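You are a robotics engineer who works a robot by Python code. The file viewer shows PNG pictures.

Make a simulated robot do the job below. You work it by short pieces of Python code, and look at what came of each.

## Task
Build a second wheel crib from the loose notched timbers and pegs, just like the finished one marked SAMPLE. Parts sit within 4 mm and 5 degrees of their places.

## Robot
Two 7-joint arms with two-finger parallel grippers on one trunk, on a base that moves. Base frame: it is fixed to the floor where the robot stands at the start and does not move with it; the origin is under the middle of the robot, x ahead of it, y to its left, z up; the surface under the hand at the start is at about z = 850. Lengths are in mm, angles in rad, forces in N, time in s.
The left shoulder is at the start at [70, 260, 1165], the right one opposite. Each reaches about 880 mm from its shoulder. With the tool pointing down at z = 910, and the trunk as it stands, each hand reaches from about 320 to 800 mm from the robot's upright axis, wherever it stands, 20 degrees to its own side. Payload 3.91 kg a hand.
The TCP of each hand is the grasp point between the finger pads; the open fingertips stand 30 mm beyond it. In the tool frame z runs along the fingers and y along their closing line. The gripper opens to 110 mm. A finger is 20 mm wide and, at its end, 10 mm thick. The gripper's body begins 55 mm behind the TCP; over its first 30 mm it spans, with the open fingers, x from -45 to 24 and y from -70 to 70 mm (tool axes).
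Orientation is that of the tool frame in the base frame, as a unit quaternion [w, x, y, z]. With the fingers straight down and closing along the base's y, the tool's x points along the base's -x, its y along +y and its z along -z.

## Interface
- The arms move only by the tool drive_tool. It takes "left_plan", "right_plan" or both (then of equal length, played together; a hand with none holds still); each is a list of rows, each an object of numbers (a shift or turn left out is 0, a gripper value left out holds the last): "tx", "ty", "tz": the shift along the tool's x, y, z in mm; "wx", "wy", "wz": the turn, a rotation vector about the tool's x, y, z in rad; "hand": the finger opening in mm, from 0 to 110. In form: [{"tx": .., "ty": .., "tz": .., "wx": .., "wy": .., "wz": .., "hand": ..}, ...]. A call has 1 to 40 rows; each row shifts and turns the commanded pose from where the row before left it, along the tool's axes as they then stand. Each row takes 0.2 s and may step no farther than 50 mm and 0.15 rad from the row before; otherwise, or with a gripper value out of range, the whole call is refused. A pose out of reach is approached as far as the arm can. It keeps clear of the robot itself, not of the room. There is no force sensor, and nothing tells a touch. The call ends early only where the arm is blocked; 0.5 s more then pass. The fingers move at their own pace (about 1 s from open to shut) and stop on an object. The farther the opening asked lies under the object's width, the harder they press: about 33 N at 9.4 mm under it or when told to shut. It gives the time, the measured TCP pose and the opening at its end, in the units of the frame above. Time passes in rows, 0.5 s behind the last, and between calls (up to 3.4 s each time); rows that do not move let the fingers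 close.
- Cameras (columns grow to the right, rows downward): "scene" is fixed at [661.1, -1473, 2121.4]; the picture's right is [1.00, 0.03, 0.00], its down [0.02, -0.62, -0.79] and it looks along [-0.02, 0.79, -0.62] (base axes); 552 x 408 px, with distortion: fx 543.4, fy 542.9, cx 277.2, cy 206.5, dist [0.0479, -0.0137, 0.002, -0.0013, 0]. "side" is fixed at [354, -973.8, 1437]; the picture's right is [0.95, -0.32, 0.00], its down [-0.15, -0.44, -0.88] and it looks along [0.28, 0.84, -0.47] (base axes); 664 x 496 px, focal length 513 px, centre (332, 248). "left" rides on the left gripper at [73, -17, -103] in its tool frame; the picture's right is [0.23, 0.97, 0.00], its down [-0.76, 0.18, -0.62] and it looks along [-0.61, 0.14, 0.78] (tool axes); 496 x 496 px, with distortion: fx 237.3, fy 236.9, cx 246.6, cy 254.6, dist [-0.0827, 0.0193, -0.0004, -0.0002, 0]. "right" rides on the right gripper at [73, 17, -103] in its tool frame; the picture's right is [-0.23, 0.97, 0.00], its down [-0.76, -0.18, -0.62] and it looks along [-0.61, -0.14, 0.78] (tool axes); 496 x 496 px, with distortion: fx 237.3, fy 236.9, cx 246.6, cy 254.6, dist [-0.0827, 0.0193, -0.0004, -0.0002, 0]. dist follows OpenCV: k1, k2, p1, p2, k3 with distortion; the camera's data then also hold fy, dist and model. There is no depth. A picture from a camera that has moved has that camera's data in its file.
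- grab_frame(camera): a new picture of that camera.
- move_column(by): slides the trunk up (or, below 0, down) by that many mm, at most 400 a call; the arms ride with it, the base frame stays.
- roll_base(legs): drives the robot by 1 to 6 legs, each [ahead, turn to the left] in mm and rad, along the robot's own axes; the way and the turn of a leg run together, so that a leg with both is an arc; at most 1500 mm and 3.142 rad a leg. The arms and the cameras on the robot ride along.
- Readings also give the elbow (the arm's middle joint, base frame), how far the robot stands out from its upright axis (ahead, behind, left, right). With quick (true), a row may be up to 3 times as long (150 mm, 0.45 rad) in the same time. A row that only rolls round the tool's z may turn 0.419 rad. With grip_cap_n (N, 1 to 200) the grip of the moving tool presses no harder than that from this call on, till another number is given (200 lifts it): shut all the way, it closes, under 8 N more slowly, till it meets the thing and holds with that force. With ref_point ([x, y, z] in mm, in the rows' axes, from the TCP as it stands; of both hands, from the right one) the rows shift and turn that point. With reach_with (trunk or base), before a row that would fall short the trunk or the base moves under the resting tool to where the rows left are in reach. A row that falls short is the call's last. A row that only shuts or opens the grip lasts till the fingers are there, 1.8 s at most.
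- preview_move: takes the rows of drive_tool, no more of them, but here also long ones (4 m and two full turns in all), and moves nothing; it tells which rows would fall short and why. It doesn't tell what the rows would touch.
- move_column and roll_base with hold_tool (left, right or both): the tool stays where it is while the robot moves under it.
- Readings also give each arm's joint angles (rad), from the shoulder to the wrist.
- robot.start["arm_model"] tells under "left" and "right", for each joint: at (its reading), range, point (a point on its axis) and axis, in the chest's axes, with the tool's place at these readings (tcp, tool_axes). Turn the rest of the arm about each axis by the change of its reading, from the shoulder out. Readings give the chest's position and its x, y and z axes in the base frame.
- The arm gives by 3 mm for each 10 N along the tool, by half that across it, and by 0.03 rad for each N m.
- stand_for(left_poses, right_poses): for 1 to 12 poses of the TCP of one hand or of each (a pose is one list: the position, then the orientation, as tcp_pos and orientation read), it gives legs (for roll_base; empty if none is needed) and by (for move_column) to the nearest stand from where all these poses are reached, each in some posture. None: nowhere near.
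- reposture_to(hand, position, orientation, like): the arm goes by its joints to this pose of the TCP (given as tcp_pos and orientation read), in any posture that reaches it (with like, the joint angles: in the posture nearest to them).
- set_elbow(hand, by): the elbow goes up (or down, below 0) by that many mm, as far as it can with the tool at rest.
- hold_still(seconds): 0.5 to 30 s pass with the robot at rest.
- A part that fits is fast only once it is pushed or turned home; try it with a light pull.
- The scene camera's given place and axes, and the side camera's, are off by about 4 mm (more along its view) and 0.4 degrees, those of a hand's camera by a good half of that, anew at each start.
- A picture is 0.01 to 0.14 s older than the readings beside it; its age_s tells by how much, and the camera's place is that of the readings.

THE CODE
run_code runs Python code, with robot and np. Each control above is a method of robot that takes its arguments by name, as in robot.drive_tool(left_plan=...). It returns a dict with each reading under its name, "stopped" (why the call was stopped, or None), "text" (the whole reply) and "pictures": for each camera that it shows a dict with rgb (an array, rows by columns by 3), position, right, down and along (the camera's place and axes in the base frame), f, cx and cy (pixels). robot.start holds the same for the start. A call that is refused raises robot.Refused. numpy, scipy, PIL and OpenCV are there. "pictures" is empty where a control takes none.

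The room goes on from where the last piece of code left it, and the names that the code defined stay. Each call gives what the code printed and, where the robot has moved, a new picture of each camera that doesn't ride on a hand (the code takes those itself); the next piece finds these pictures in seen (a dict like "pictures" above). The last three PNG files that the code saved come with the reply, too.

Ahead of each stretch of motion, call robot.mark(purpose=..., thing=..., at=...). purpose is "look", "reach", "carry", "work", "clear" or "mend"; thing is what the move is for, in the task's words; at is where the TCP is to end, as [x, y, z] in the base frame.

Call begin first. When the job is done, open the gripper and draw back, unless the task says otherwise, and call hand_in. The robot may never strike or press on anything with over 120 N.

Request:
begin()

```text
The code runs in /workdir/runs/start0.
t: 0.0
left_tcp_pos: [376.6, 369.8, 1114.2]
left_orientation: [-0.001, 0.0, 1.0, 0.0]
left_finger_gap: 109.9
left_joint angles: [-0.236, 2.438, 0.431, 2.258, -0.998, 0.649, 2.759]
left_elbow: [169.4, 493.7, 1447.9]
right_tcp_pos: [315.7, -34.1, 1212.1]
right_orientation: [0.0, 0.001, 1.0, 0.0]
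right_finger_gap: 109.9
right_joint angles: [2.386, 0.143, -1.342, 2.007, -1.459, 0.864, -2.697]
right_elbow: [323.4, -285.5, 1444.8]
trunk travel left (down, up): [-675.0, 265.0]
robot x, y, heading: [2.1, -0.5, 0.003]
stands out: [429.0, 284.0, 575.0, 354.0]
chest position: [-0.6, -1.2, 1165.2]
chest axes: [[1.0, 0.0, -0.0001], [0.0, 1.0, -0.0001], [0.0001, 0.0001, 1.0]]
at 0 s; pictures: scene, side
```

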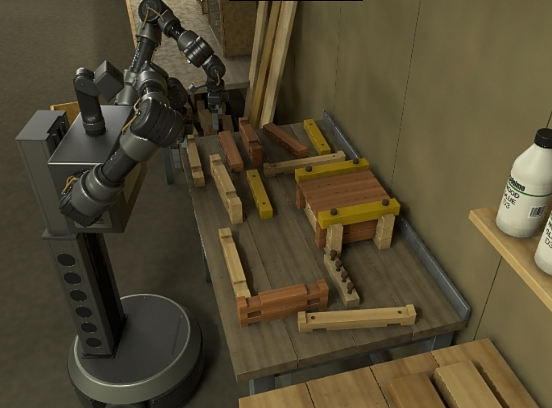

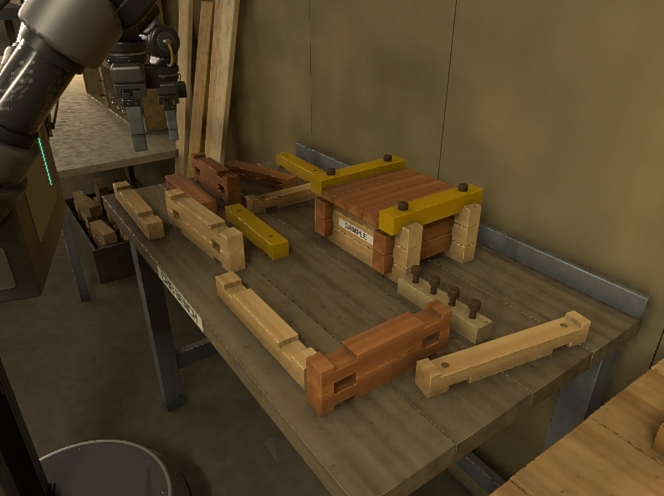

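```python
import numpy as np, cv2, json
from PIL import Image
print(robot.start.keys())
print(robot.start['arm_model'])
P={}
for c in ['scene','side','left','right']:
    r=robot.grab_frame(camera=c)
    P[c]=r['pictures'][c]
    print(c,{k:v for k,v in P[c].items() if k!='rgb'})
def save(img,name,s=1,box=None):
    if box is not None:
        img=img[box[1]:box[3],box[0]:box[2]]
    if s!=1: img=cv2.resize(img,None,fx=s,fy=s,interpolation=cv2.INTER_CUBIC)
    Image.fromarray(img).save(name)
save(P['side']['rgb'],'side.png',3,(90,120,664,440))
save(P['left']['rgb'],'left.png',2)
save(P['right']['rgb'],'right.png',2)
```

```text
dict_keys(['stopped', 'text', 't', 'left_tcp_pos', 'left_orientation', 'left_finger_gap', 'left_joint angles', 'left_elbow', 'right_tcp_pos', 'right_orientation', 'right_finger_gap', 'right_joint angles', 'right_elbow', 'trunk travel left (down, up)', 'robot x, y, heading', 'stands out', 'chest position', 'chest axes', 'pictures', 'arm_model'])
{'left': {'at': [-0.23632, 2.4384, 0.4311, 2.25846, -0.99763, 0.64909, 2.75954], 'range': [[-1.15192, 2.96706], [-0.40143, 2.56563], [-2.56563, 2.56563], [0.03491, 2.51327], [-1.46608, 1.46608], [-2.00713, 2.00713], [-3.00197, 3.00197]], 'point': [[69.9, 187.6, 0.1], [69.9, 260.0, 0.1], [90.1, 333.4, 84.3], [166.7, 494.7, 282.3], [333.1, 351.5, 200.8], [376.6, 369.1, 139.1], [376.6, 369.1, 84.1]], 'axis': [[0.0, -1.0, -0.0001], [0.9722, 0.0, -0.234], [-0.1785, -0.6465, -0.7417], [0.2689, 0.6931, -0.6688], [-0.7387, -0.2972, -0.605], [-0.3734, 0.9277, 0.0003], [-0.0004, -0.0005, 1.0]], 'slides': [False, False, False, False, False, False, False], 'tcp': [376.7, 369.2, -50.9], 'tool_axes': [[-1.0, -0.0006, -0.0004], [-0.0006, 1.0, 0.0005], [0.0004, 0.0005, -1.0]]}, 'right': {'at': [2.38517, 0.14224, -1.34163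, 2.00643, -1.45997, 0.86446, -2.69671], 'range': [[-1.15192, 2.96706], [-0.40143, 2.56563], [-2.56563, 2.56563], [0.03491, 2.51327], [-1.46608, 1.46608], [-2.00713, 2.00713], [-3.00197, 3.00197]], 'point': [[69.9, -188.0, 0.1], [69.9, -260.3, 0.0], [147.0, -276.4, 81.8], [324.7, -284.1, 280.5], [261.5, -58.8, 287.5], [314.8, -33.5, 237.2], [314.8, -33.4, 182.2]], 'axis': [[0.0, -1.0, -0.0001], [0.7274, 0.0001, -0.6862], [0.6792, -0.142, 0.7201], [-0.7305, -0.2249, 0.6448], [0.5861, 0.2782, 0.761], [-0.4292, 0.9032, 0.0004], [0.0003, 0.0005, -1.0]], 'slides': [False, False, False, False, False, False, False], 'tcp': [314.9, -33.4, 47.2], 'tool_axes': [[-1.0, 0.0014, -0.0003], [0.0014, 1.0, 0.0005], [0.0003, 0.0005, -1.0]]}}
scene {'position': array([  661.1, -1473. ,  2121.4]), 'right': array([0.9996, 0.0274, 0.    ]), 'down': array([ 0.0169, -0.6172, -0.7867]), 'along': array([-0.0215,  0.7864, -0.6174]), 'f': 543.4, 'cx': 277.2, 'cy': 206.5, 'fy': 542.9, 'dist': array([ 0.0479, -0.0137,  0.002 , -0.0013,  0.    ]), 'model': 'radial', 'age_s': 0.066}
side {'position': array([ 354. , -973.8, 1437. ]), 'right': array([ 0.949 , -0.3153,  0.    ]), 'down': array([-0.1473, -0.4433, -0.8842]), 'along': array([ 0.2788,  0.8391, -0.4671]), 'f': 512.9, 'cx': 332.0, 'cy': 248.0, 'age_s': 0.079}
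left {'position': array([ 302.9,  352. , 1216.5]), 'right': array([-2.279e-01,  9.737e-01,  4.000e-04]), 'down': array([0.7612, 0.1779, 0.6236]), 'along': array([ 0.6072,  0.1424, -0.7817]), 'f': 237.3, 'cx': 246.6, 'cy': 254.6, 'fy': 236.9, 'dist': array([-0.0827,  0.0193, -0.0004, -0.0002,  0.    ]), 'model': 'radial', 'age_s': 0.023}
right {'position': array([ 240.1,  -15.8, 1315.1]), 'right': array([2.297e-01, 9.732e-01, 6.000e-04]), 'down': array([ 0.7616, -0.1802,  0.6225]), 'along': array([ 0.6059, -0.1426, -0.7827]), 'f': 237.3, 'cx': 246.6, 'cy': 254.6, 'fy': 236.9, 'dist': array([-0.0827,  0.0193, -0.0004, -0.0002,  0.    ]), 'model': 'radial', 'age_s': 0.04}
at 0 s; pictures: side.png, left.png, right.png
```

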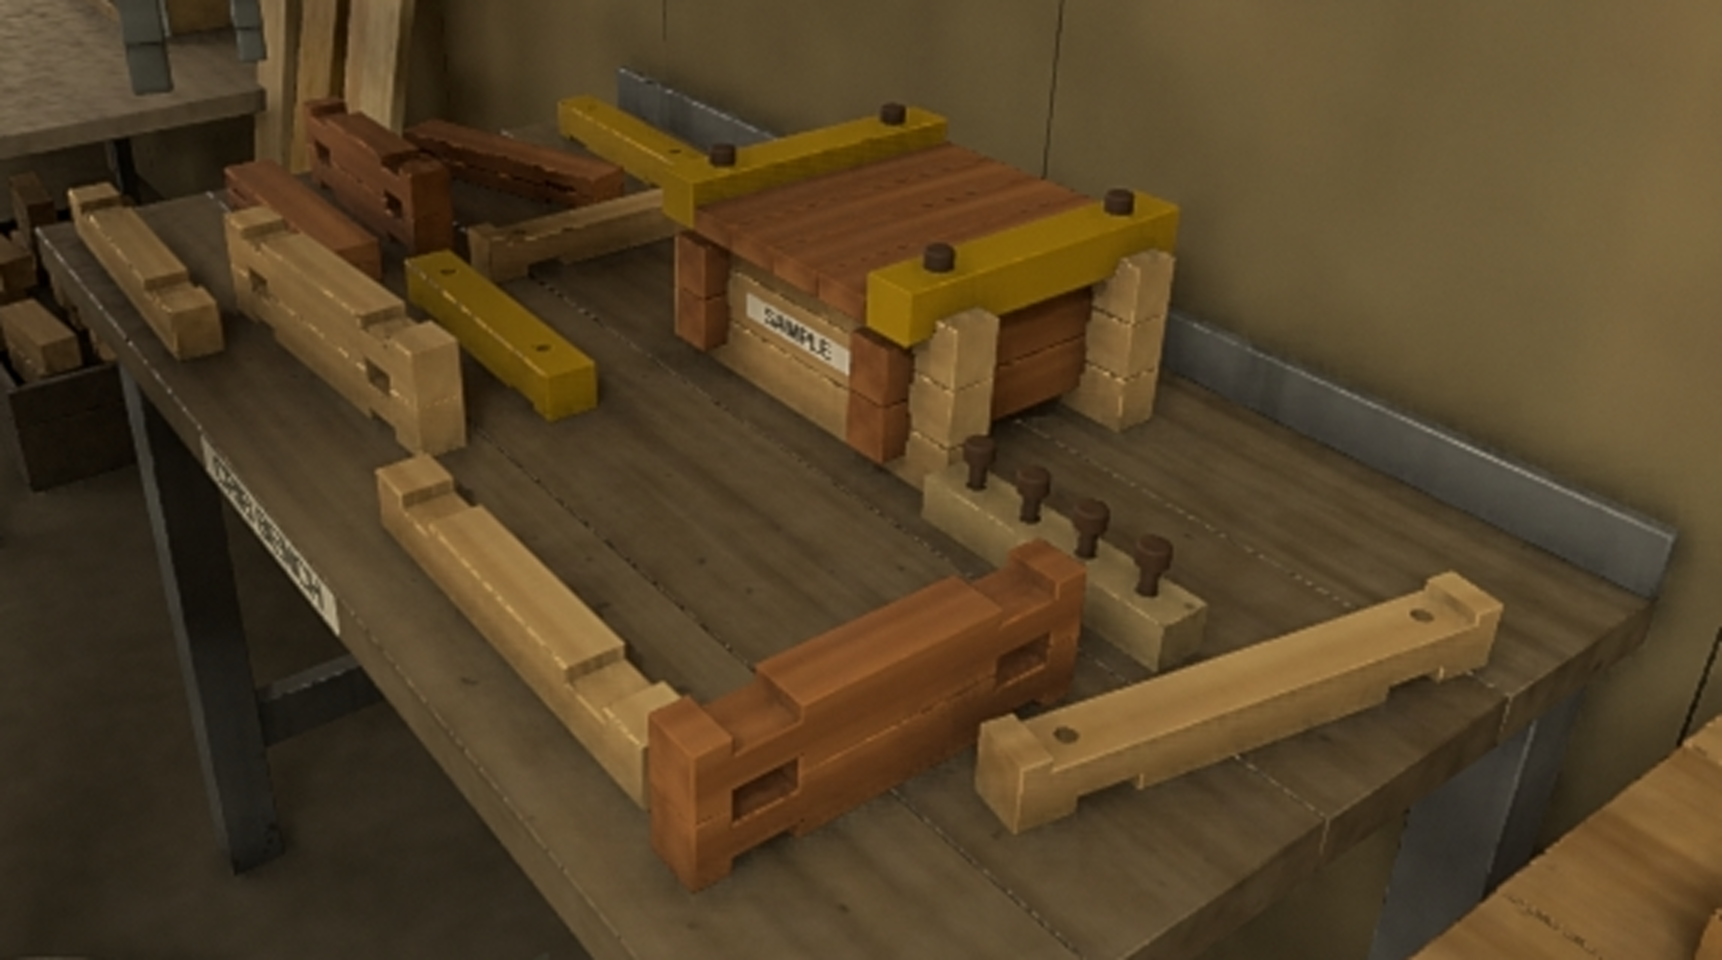

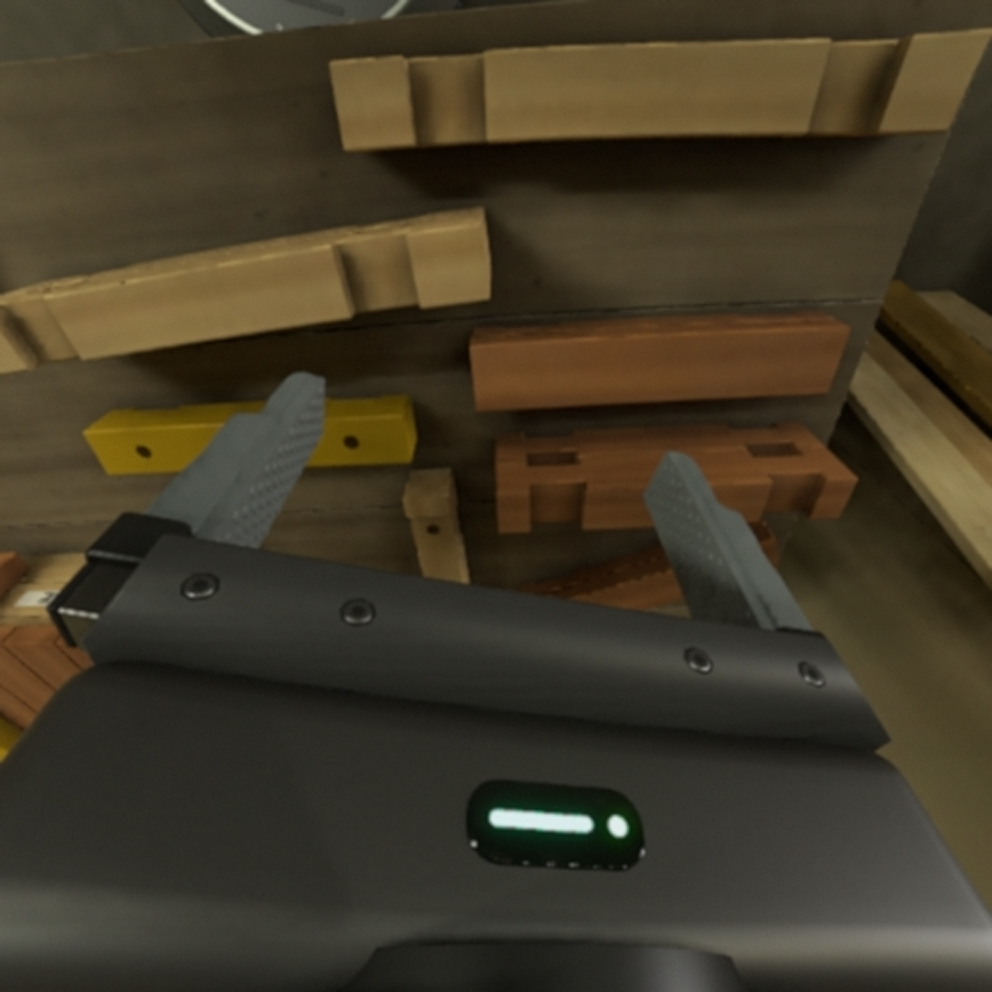

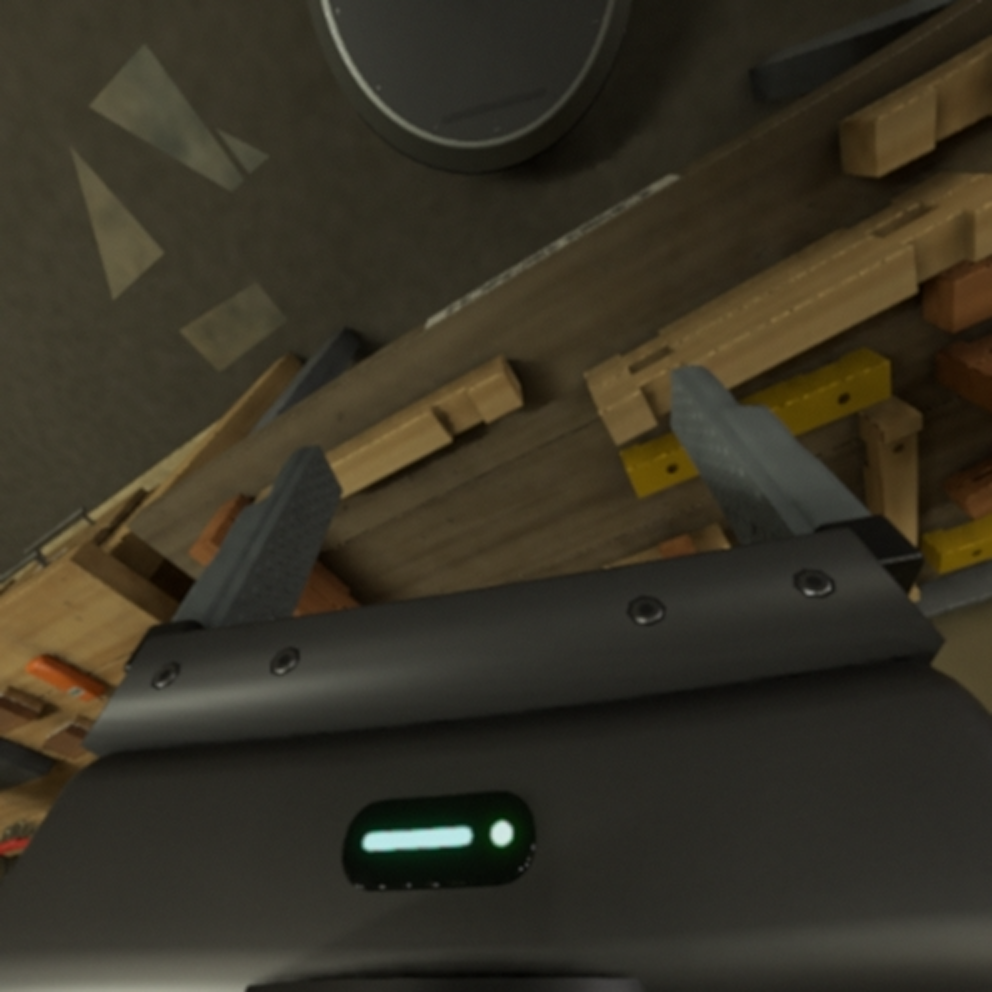

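```python
def avg(c,n=8):
    ims=[]
    for i in range(n):
        p=robot.grab_frame(camera=c)['pictures'][c]
        ims.append(p['rgb'].astype(np.float32))
    p=dict(p); p['rgb']=np.clip(np.mean(ims,0),0,255).astype(np.uint8); p['std']=np.std(ims,0).mean()
    return p
for c in ['scene','side','left','right']:
    P[c]=avg(c); print(c,P[c]['std'])
P0=dict(P)
def bright(img,g=0.75): return (255*(img/255.)**g).astype(np.uint8)
save(bright(P['scene']['rgb']),'scene.png',5,(170,100,480,380))
save(bright(P['side']['rgb']),'side1.png',7,(270,140,510,340))
save(bright(P['side']['rgb']),'side2.png',7,(95,140,335,290))
```

```text
scene 0.70425826
side 0.6949943
left 3.4170501
right 2.7022054
at 0 s; pictures: scene.png, side1.png, side2.png
```

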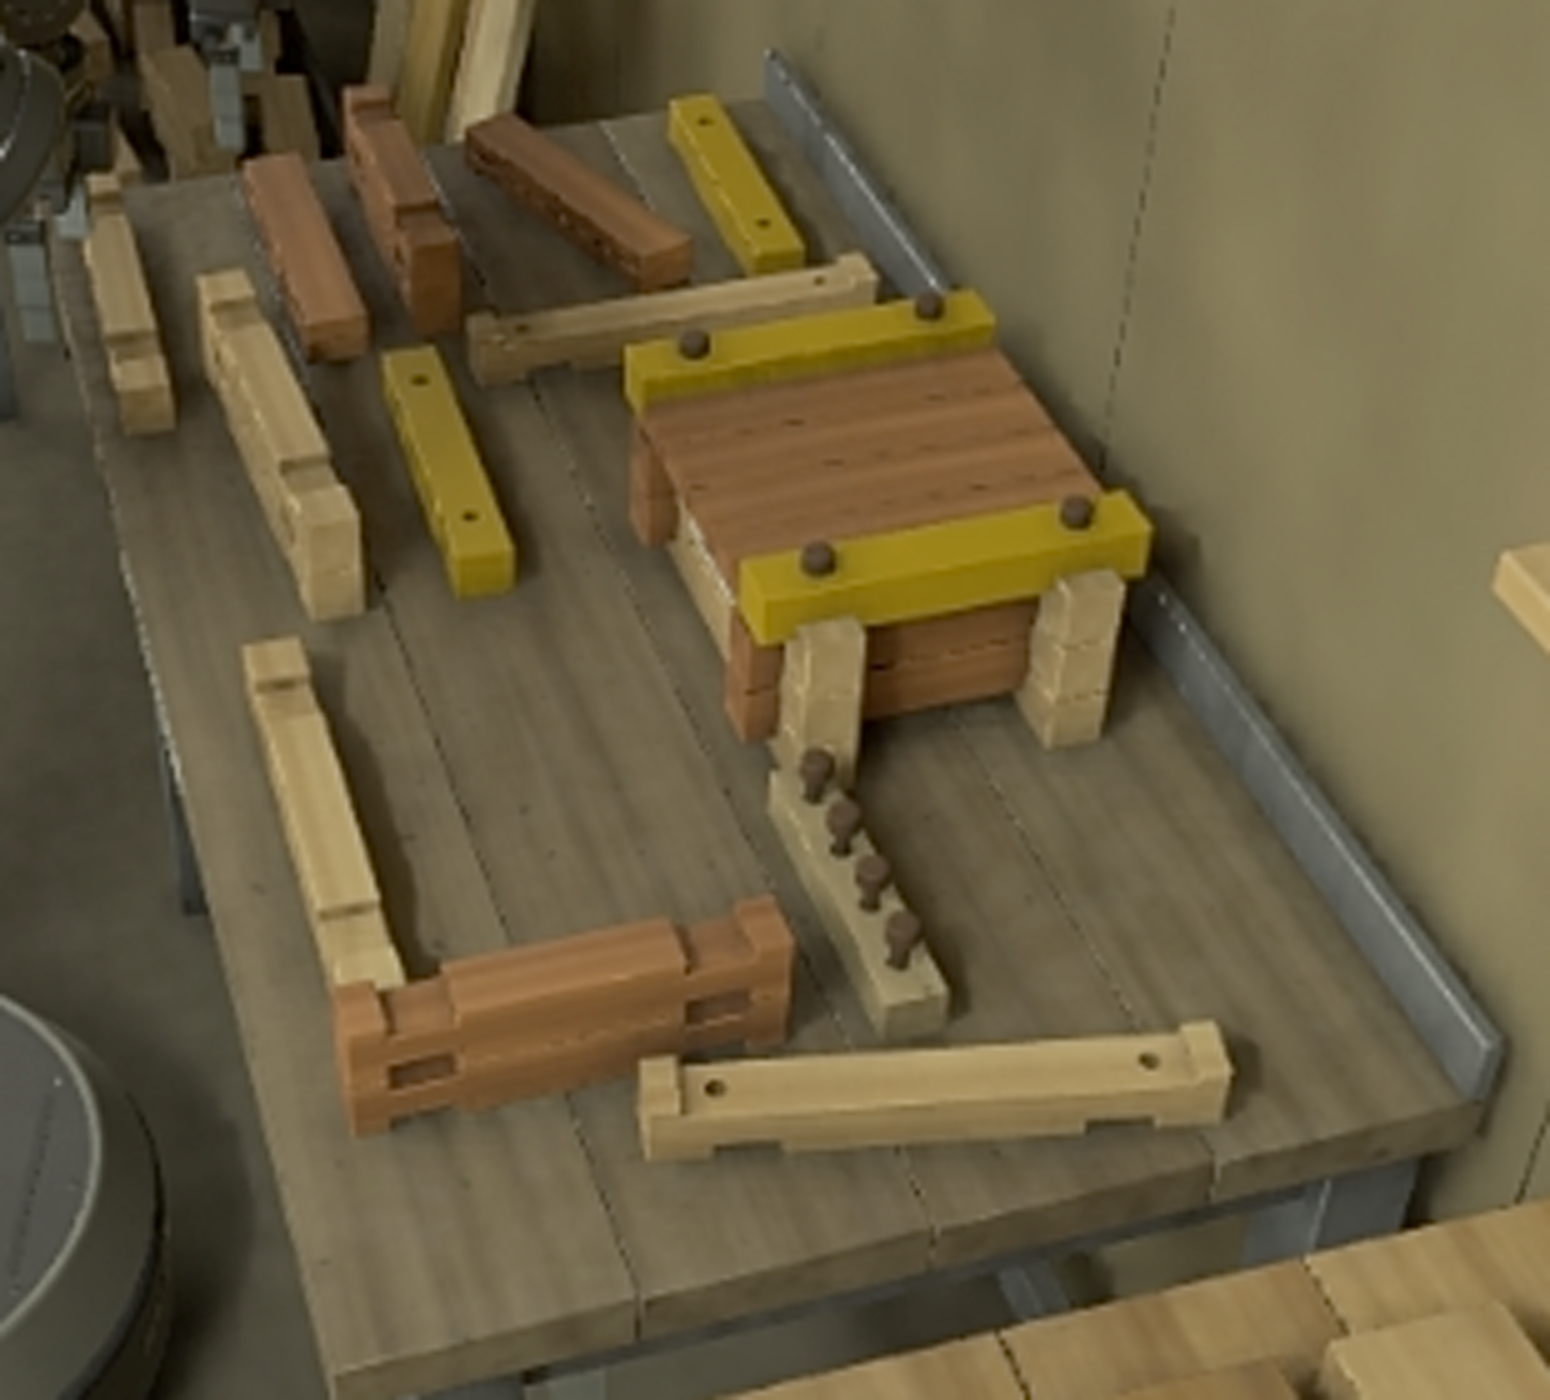

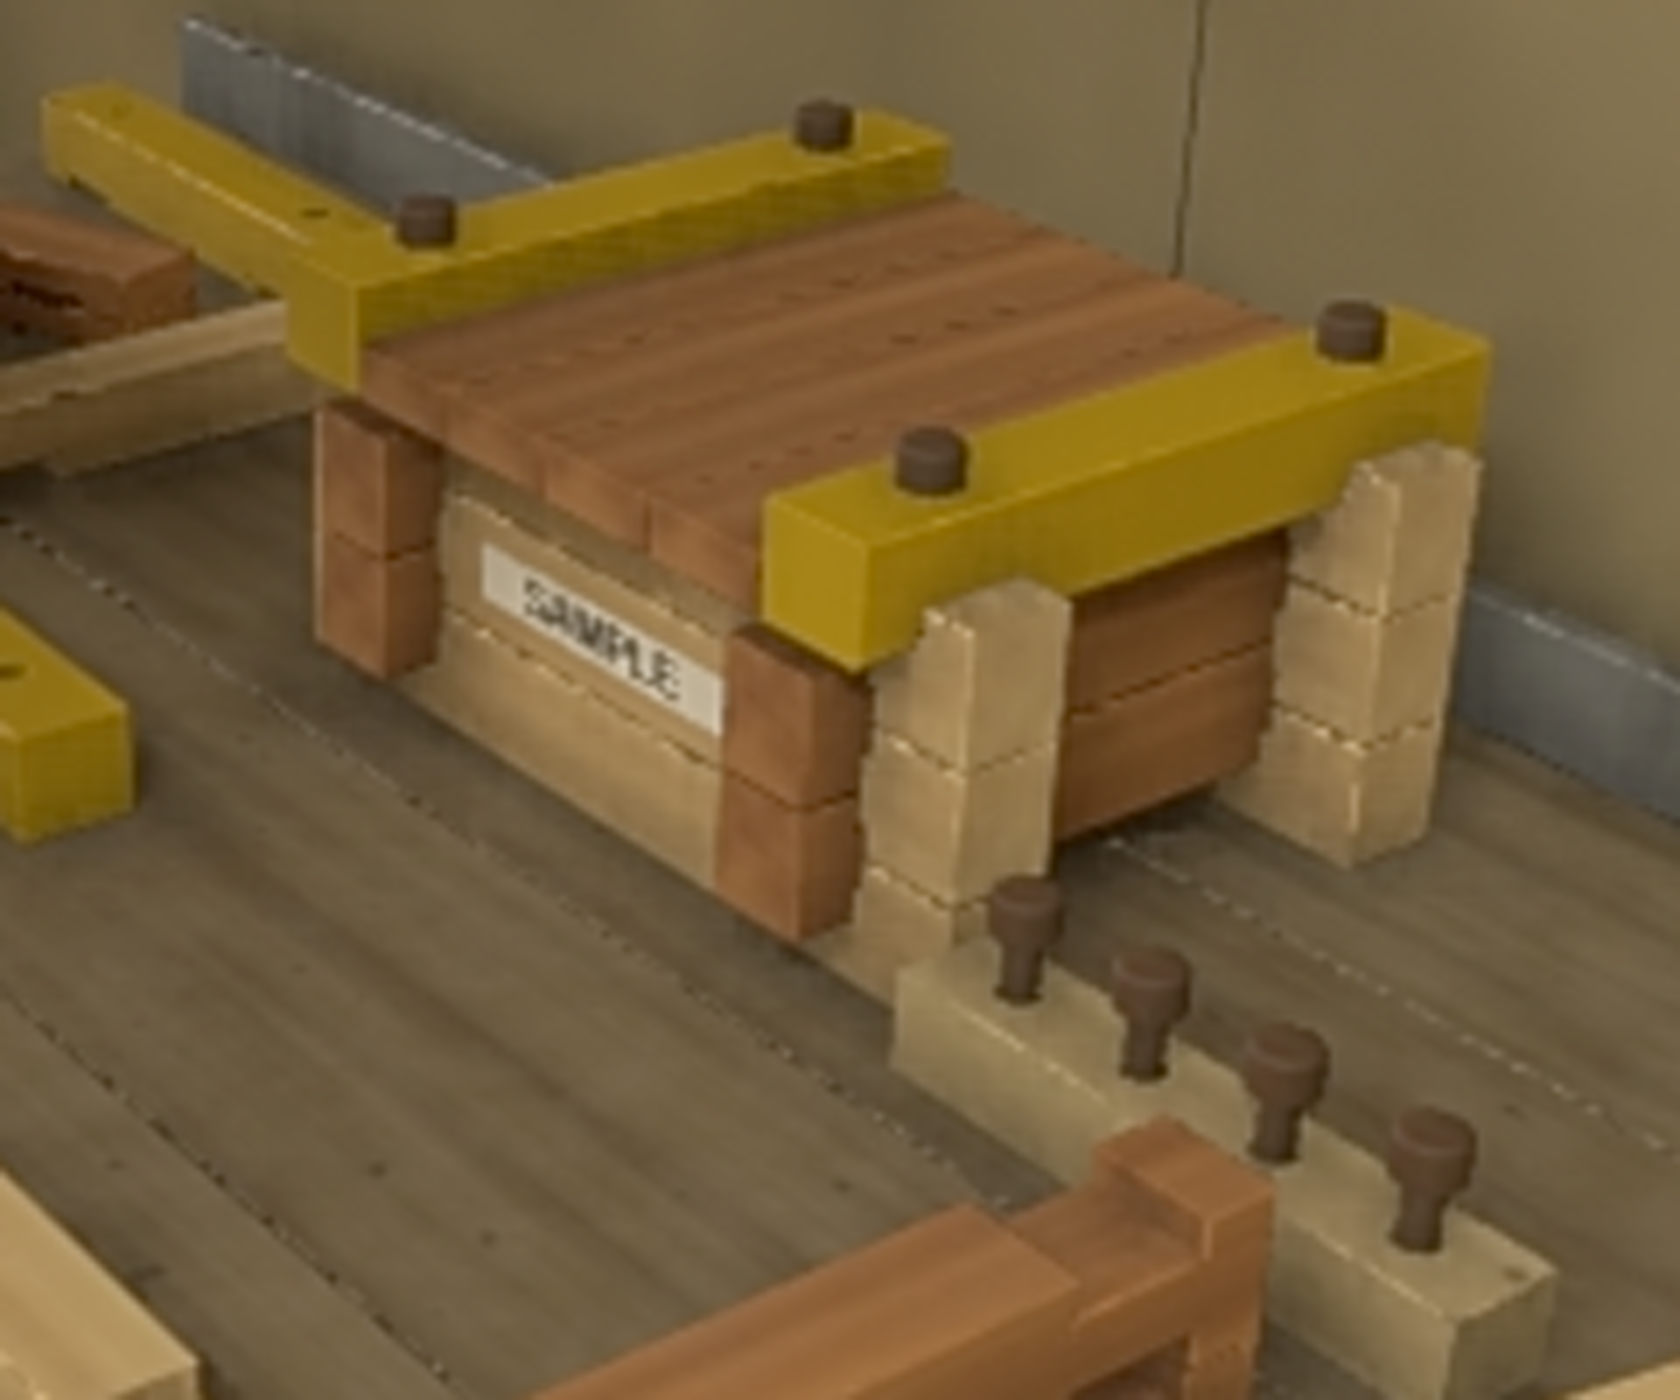

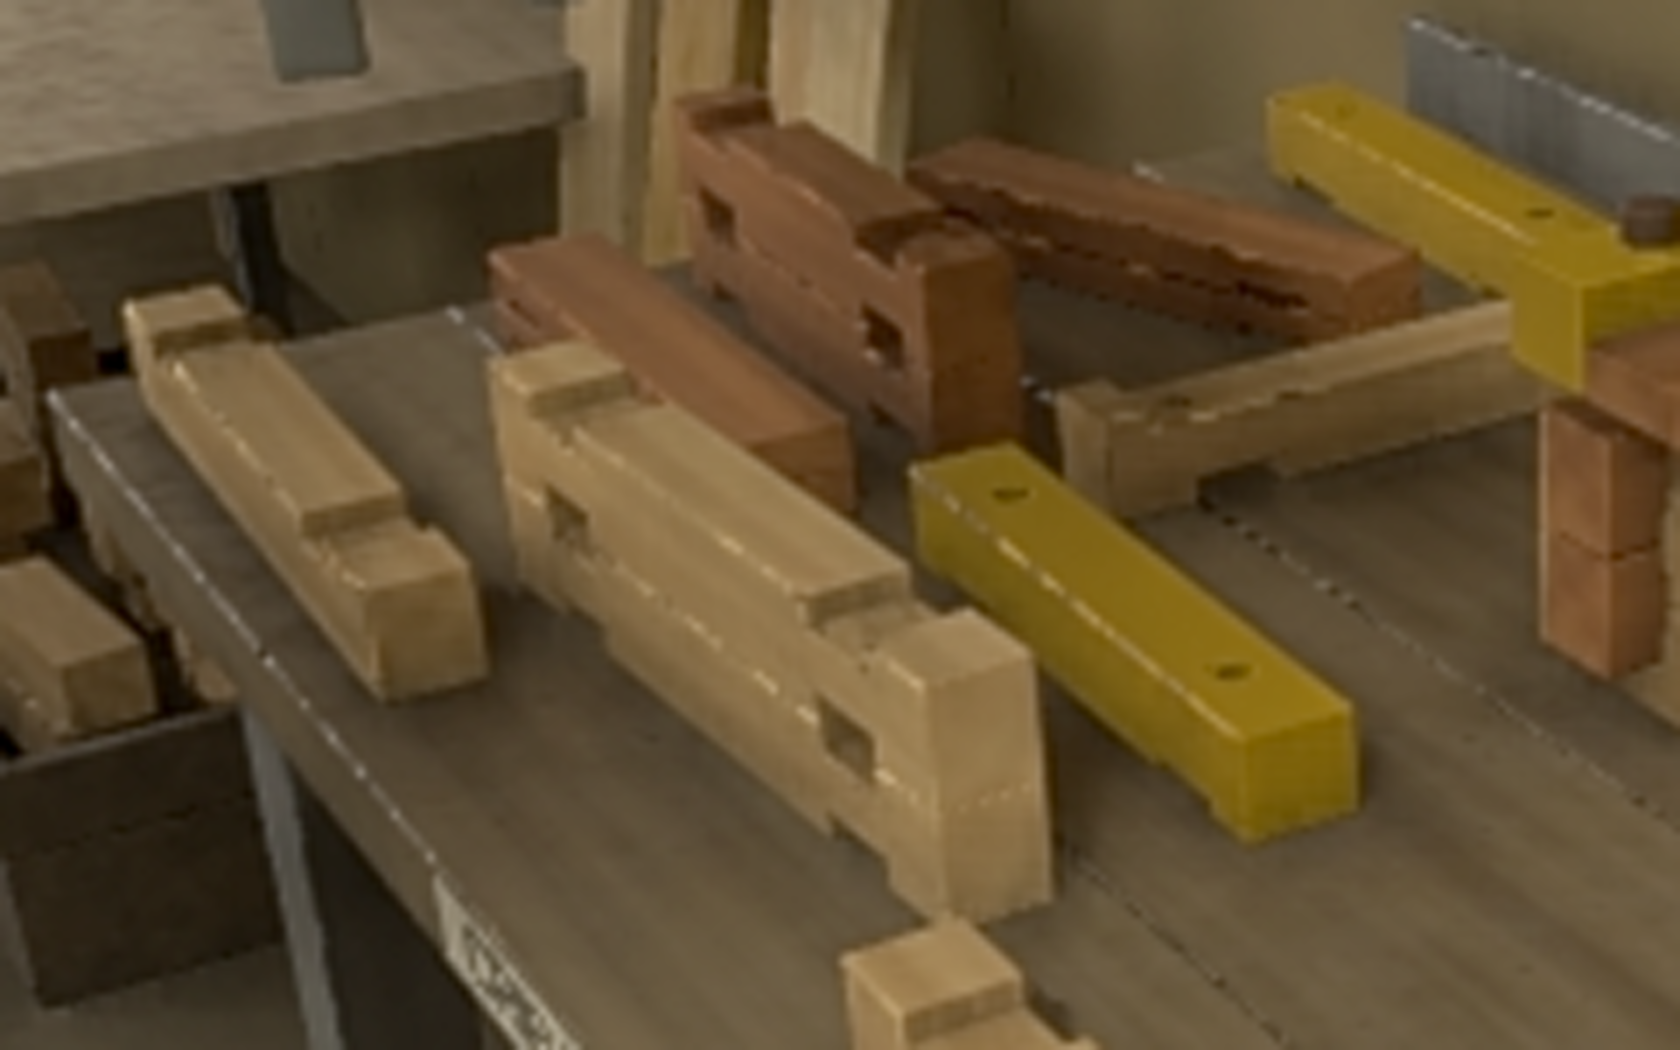

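```python
from scipy.spatial.transform import Rotation as Rot
from scipy.optimize import least_squares
def camR(p):
    R=np.array([p['right'],p['down'],p['along']],float)
    U,S,Vt=np.linalg.svd(R); return U@Vt
def camK(p):
    off=0.0 if 'dist' in p else -0.5
    return np.array([[p['f'],0,p['cx']+off],[0,p.get('fy',p['f']),p['cy']+off],[0,0,1]]),np.array(p.get('dist',np.zeros(5)),float)
def proj(p,X):
    X=np.atleast_2d(np.array(X,float)); R=camR(p); K,d=camK(p)
    Xc=(X-p['position'])@R.T
    x=Xc[:,0]/Xc[:,2]; y=Xc[:,1]/Xc[:,2]; r2=x*x+y*y
    f=1+d[0]*r2+d[1]*r2*r2+d[4]*r2**3
    xd=x*f+2*d[2]*x*y+d[3]*(r2+2*x*x); yd=y*f+d[2]*(r2+2*y*y)+2*d[3]*x*y
    return np.stack([K[0,0]*xd+K[0,2],K[1,1]*yd+K[1,2]],1)
def ray(p,uv):
    K,d=camK(p)
    n=cv2.undistortPointsIter(np.array(uv,float).reshape(-1,1,2),K,d,None,None,(3,50,1e-9)).reshape(-1,2)
    v=np.c_[n,np.ones(len(n))]@camR(p)
    return v/np.linalg.norm(v,axis=1,keepdims=True)
def onz(p,uv,z):
    v=ray(p,uv); t=(z-p['position'][2])/v[:,2]
    return (p['position']+v*t[:,None]).squeeze()
def tri(obs):
    A=np.zeros((3,3));b=np.zeros(3)
    for p,uv in obs:
        v=ray(p,uv)[0]; M=np.eye(3)-np.outer(v,v); A+=M; b+=M@p['position']
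    X=np.linalg.solve(A,b)
    return X,[np.round(proj(p,X)[0]-uv,1).tolist() for p,uv in obs]
def up(u,v,s,o=(0,0)): return np.array([(u+.5)/s-.5+o[0],(v+.5)/s-.5+o[1]])
sc=lambda u,v:(P0['scene'],up(u,v,5,(170,100)))
s1=lambda u,v:(P0['side'],up(u,v,7,(270,140)))
s2=lambda u,v:(P0['side'],up(u,v,7,(95,140)))
s0=lambda u,v:(P0['side'],up(u,v,3,(90,120)))
L=lambda u,v:(P0['left'],up(u,v,2))
Rr=lambda u,v:(P0['right'],up(u,v,2))
np.set_printoptions(precision=1,suppress=True,linewidth=160)
for n,o in dict(
 capA_h1=[sc(419,380),s2(1010,493),L(351,441),Rr(843,398)],
 capA_h2=[sc(469,516),s2(1230,670),L(144,451),Rr(672,468)],
 capA_h1f=[sc(419,380),s2(1010,493)],
 capA_h1h=[L(351,441),Rr(843,398)],
 capA_h2h=[L(144,451),Rr(672,468)],
 topB_h1=[sc(521,328),s2(1172,403),L(432,529),Rr(899,447)],
 topA_h1=[sc(714,1087),s0(1066,735)],
 topA_h2=[sc(1149,1060),s0(1421,615)],
 peg1=[sc(694,340),s1(427,205)],peg2=[sc(929,302),s1(824,110)],peg3=[sc(818,552),s1(931,440)],peg4=[sc(1076,506),s1(1351,314)],
 lp1=[sc(817,762),s1(1026,890)],lp4=[sc(903,925),s1(1432,1128)],
 cap_c1=[sc(741,562),s1(765,497)],cap_c2=[sc(764,598),s1(868,545)],cap_c3=[sc(1153,526),s1(1492,345)],
 sill_b=[sc(1049,746),s1(1352,866)],red_b=[sc(357,1136),s0(692,891)],
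 ).items():
    print(n,*tri(o))
```

```text
capA_h1 [515.  285.3 890. ] [[-1.0, 0.8], [0.3, 0.4], [0.1, 0.5], [1.8, 1.6]]
capA_h2 [562.6 112.2 889.5] [[-1.1, 0.8], [0.7, 0.5], [-0.5, 0.0], [2.0, 1.4]]
capA_h1f [517.1 301.6 883.4] [[-0.2, -0.2], [0.3, 0.2]]
capA_h1h [515.  284.4 885.8] [[0.2, -1.0], [0.1, 0.8]]
capA_h2h [564.2 110.  884.1] [[0.1, -1.1], [0.2, 0.8]]
topB_h1 [593.2 363.4 887.6] [[-0.9, 1.0], [0.4, -0.1], [0.8, 0.1], [1.1, 1.7]]
topA_h1 [ 735.9 -412.1  876.1] [[0.1, 0.4], [-0.3, -0.7]]
topA_h2 [ 993.8 -384.8  877.5] [[0.1, 0.4], [-0.4, -0.6]]
peg1 [ 728.4  157.8 1022.9] [[-0.2, -0.2], [0.3, 0.3]]
peg2 [ 901.9  211.2 1023.5] [[-0.1, -0.2], [0.2, 0.2]]
peg3 [ 805.   -85.4 1022. ] [[-0.1, -0.1], [0.1, 0.2]]
peg4 [ 978.9  -31.9 1021.8] [[0.0, 0.0], [-0.0, -0.0]]
lp1 [ 807.  -163.5  909.7] [[-0.1, -0.3], [0.3, 0.4]]
lp4 [ 851.8 -308.3  909.4] [[-0.0, -0.1], [0.1, 0.2]]
cap_c1 [ 755.7  -78.1 1007. ] [[-0.1, -0.2], [0.3, 0.3]]
cap_c2 [ 770.  -117.6 1007.6] [[0.1, 0.2], [-0.2, -0.2]]
cap_c3 [1032.   -33.5 1006.1] [[0.2, 0.3], [-0.3, -0.4]]
sill_b [977.4 -73.3 841.6] [[0.2, 0.6], [-0.5, -0.7]]
red_b [ 523.1 -409.6  824.6] [[-0.0, -0.1], [0.1, 0.2]]
at 0 s; pictures: none, as the robot has not moved
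```

```python
save(bright(P0['left']['rgb']),'a.png',6,(215,140,445,320))
save(bright(P0['left']['rgb']),'b.png',6,(0,90,270,330))
# top-down view on z=890 from the scene and side cameras
def ortho(p,z,x0,x1,y0,y1,s=1.2):
    xs=np.arange(x1,x0,-1/s); ys=np.arange(y1,y0,-1/s)
    X,Y=np.meshgrid(xs,ys,indexing='ij')
    uv=proj(p,np.c_[X.ravel(),Y.ravel(),np.full(X.size,z)]).reshape(X.shape+(2,)).astype(np.float32)
    im=cv2.remap(bright(p['rgb']),uv[...,0],uv[...,1],cv2.INTER_CUBIC)
    for x in range(int(np.ceil(x0/100)*100),int(x1),100):
        r=int((x1-x)*s); cv2.line(im,(0,r),(im.shape[1],r),(0,255,255),1); cv2.putText(im,str(x),(2,r-2),0,0.5,(255,255,255),1)
    for y in range(int(np.ceil(y0/100)*100),int(y1),100):
        c=int((y1-y)*s); cv2.line(im,(c,0),(c,im.shape[0]),(0,255,255),1); cv2.putText(im,str(y),(c+2,12),0,0.5,(255,255,255),1)
    return im
save(ortho(P0['scene'],885,150,1200,-600,850,1.1),'c.png')
```

```text
at 0 s; pictures: a.png, b.png, c.png
```

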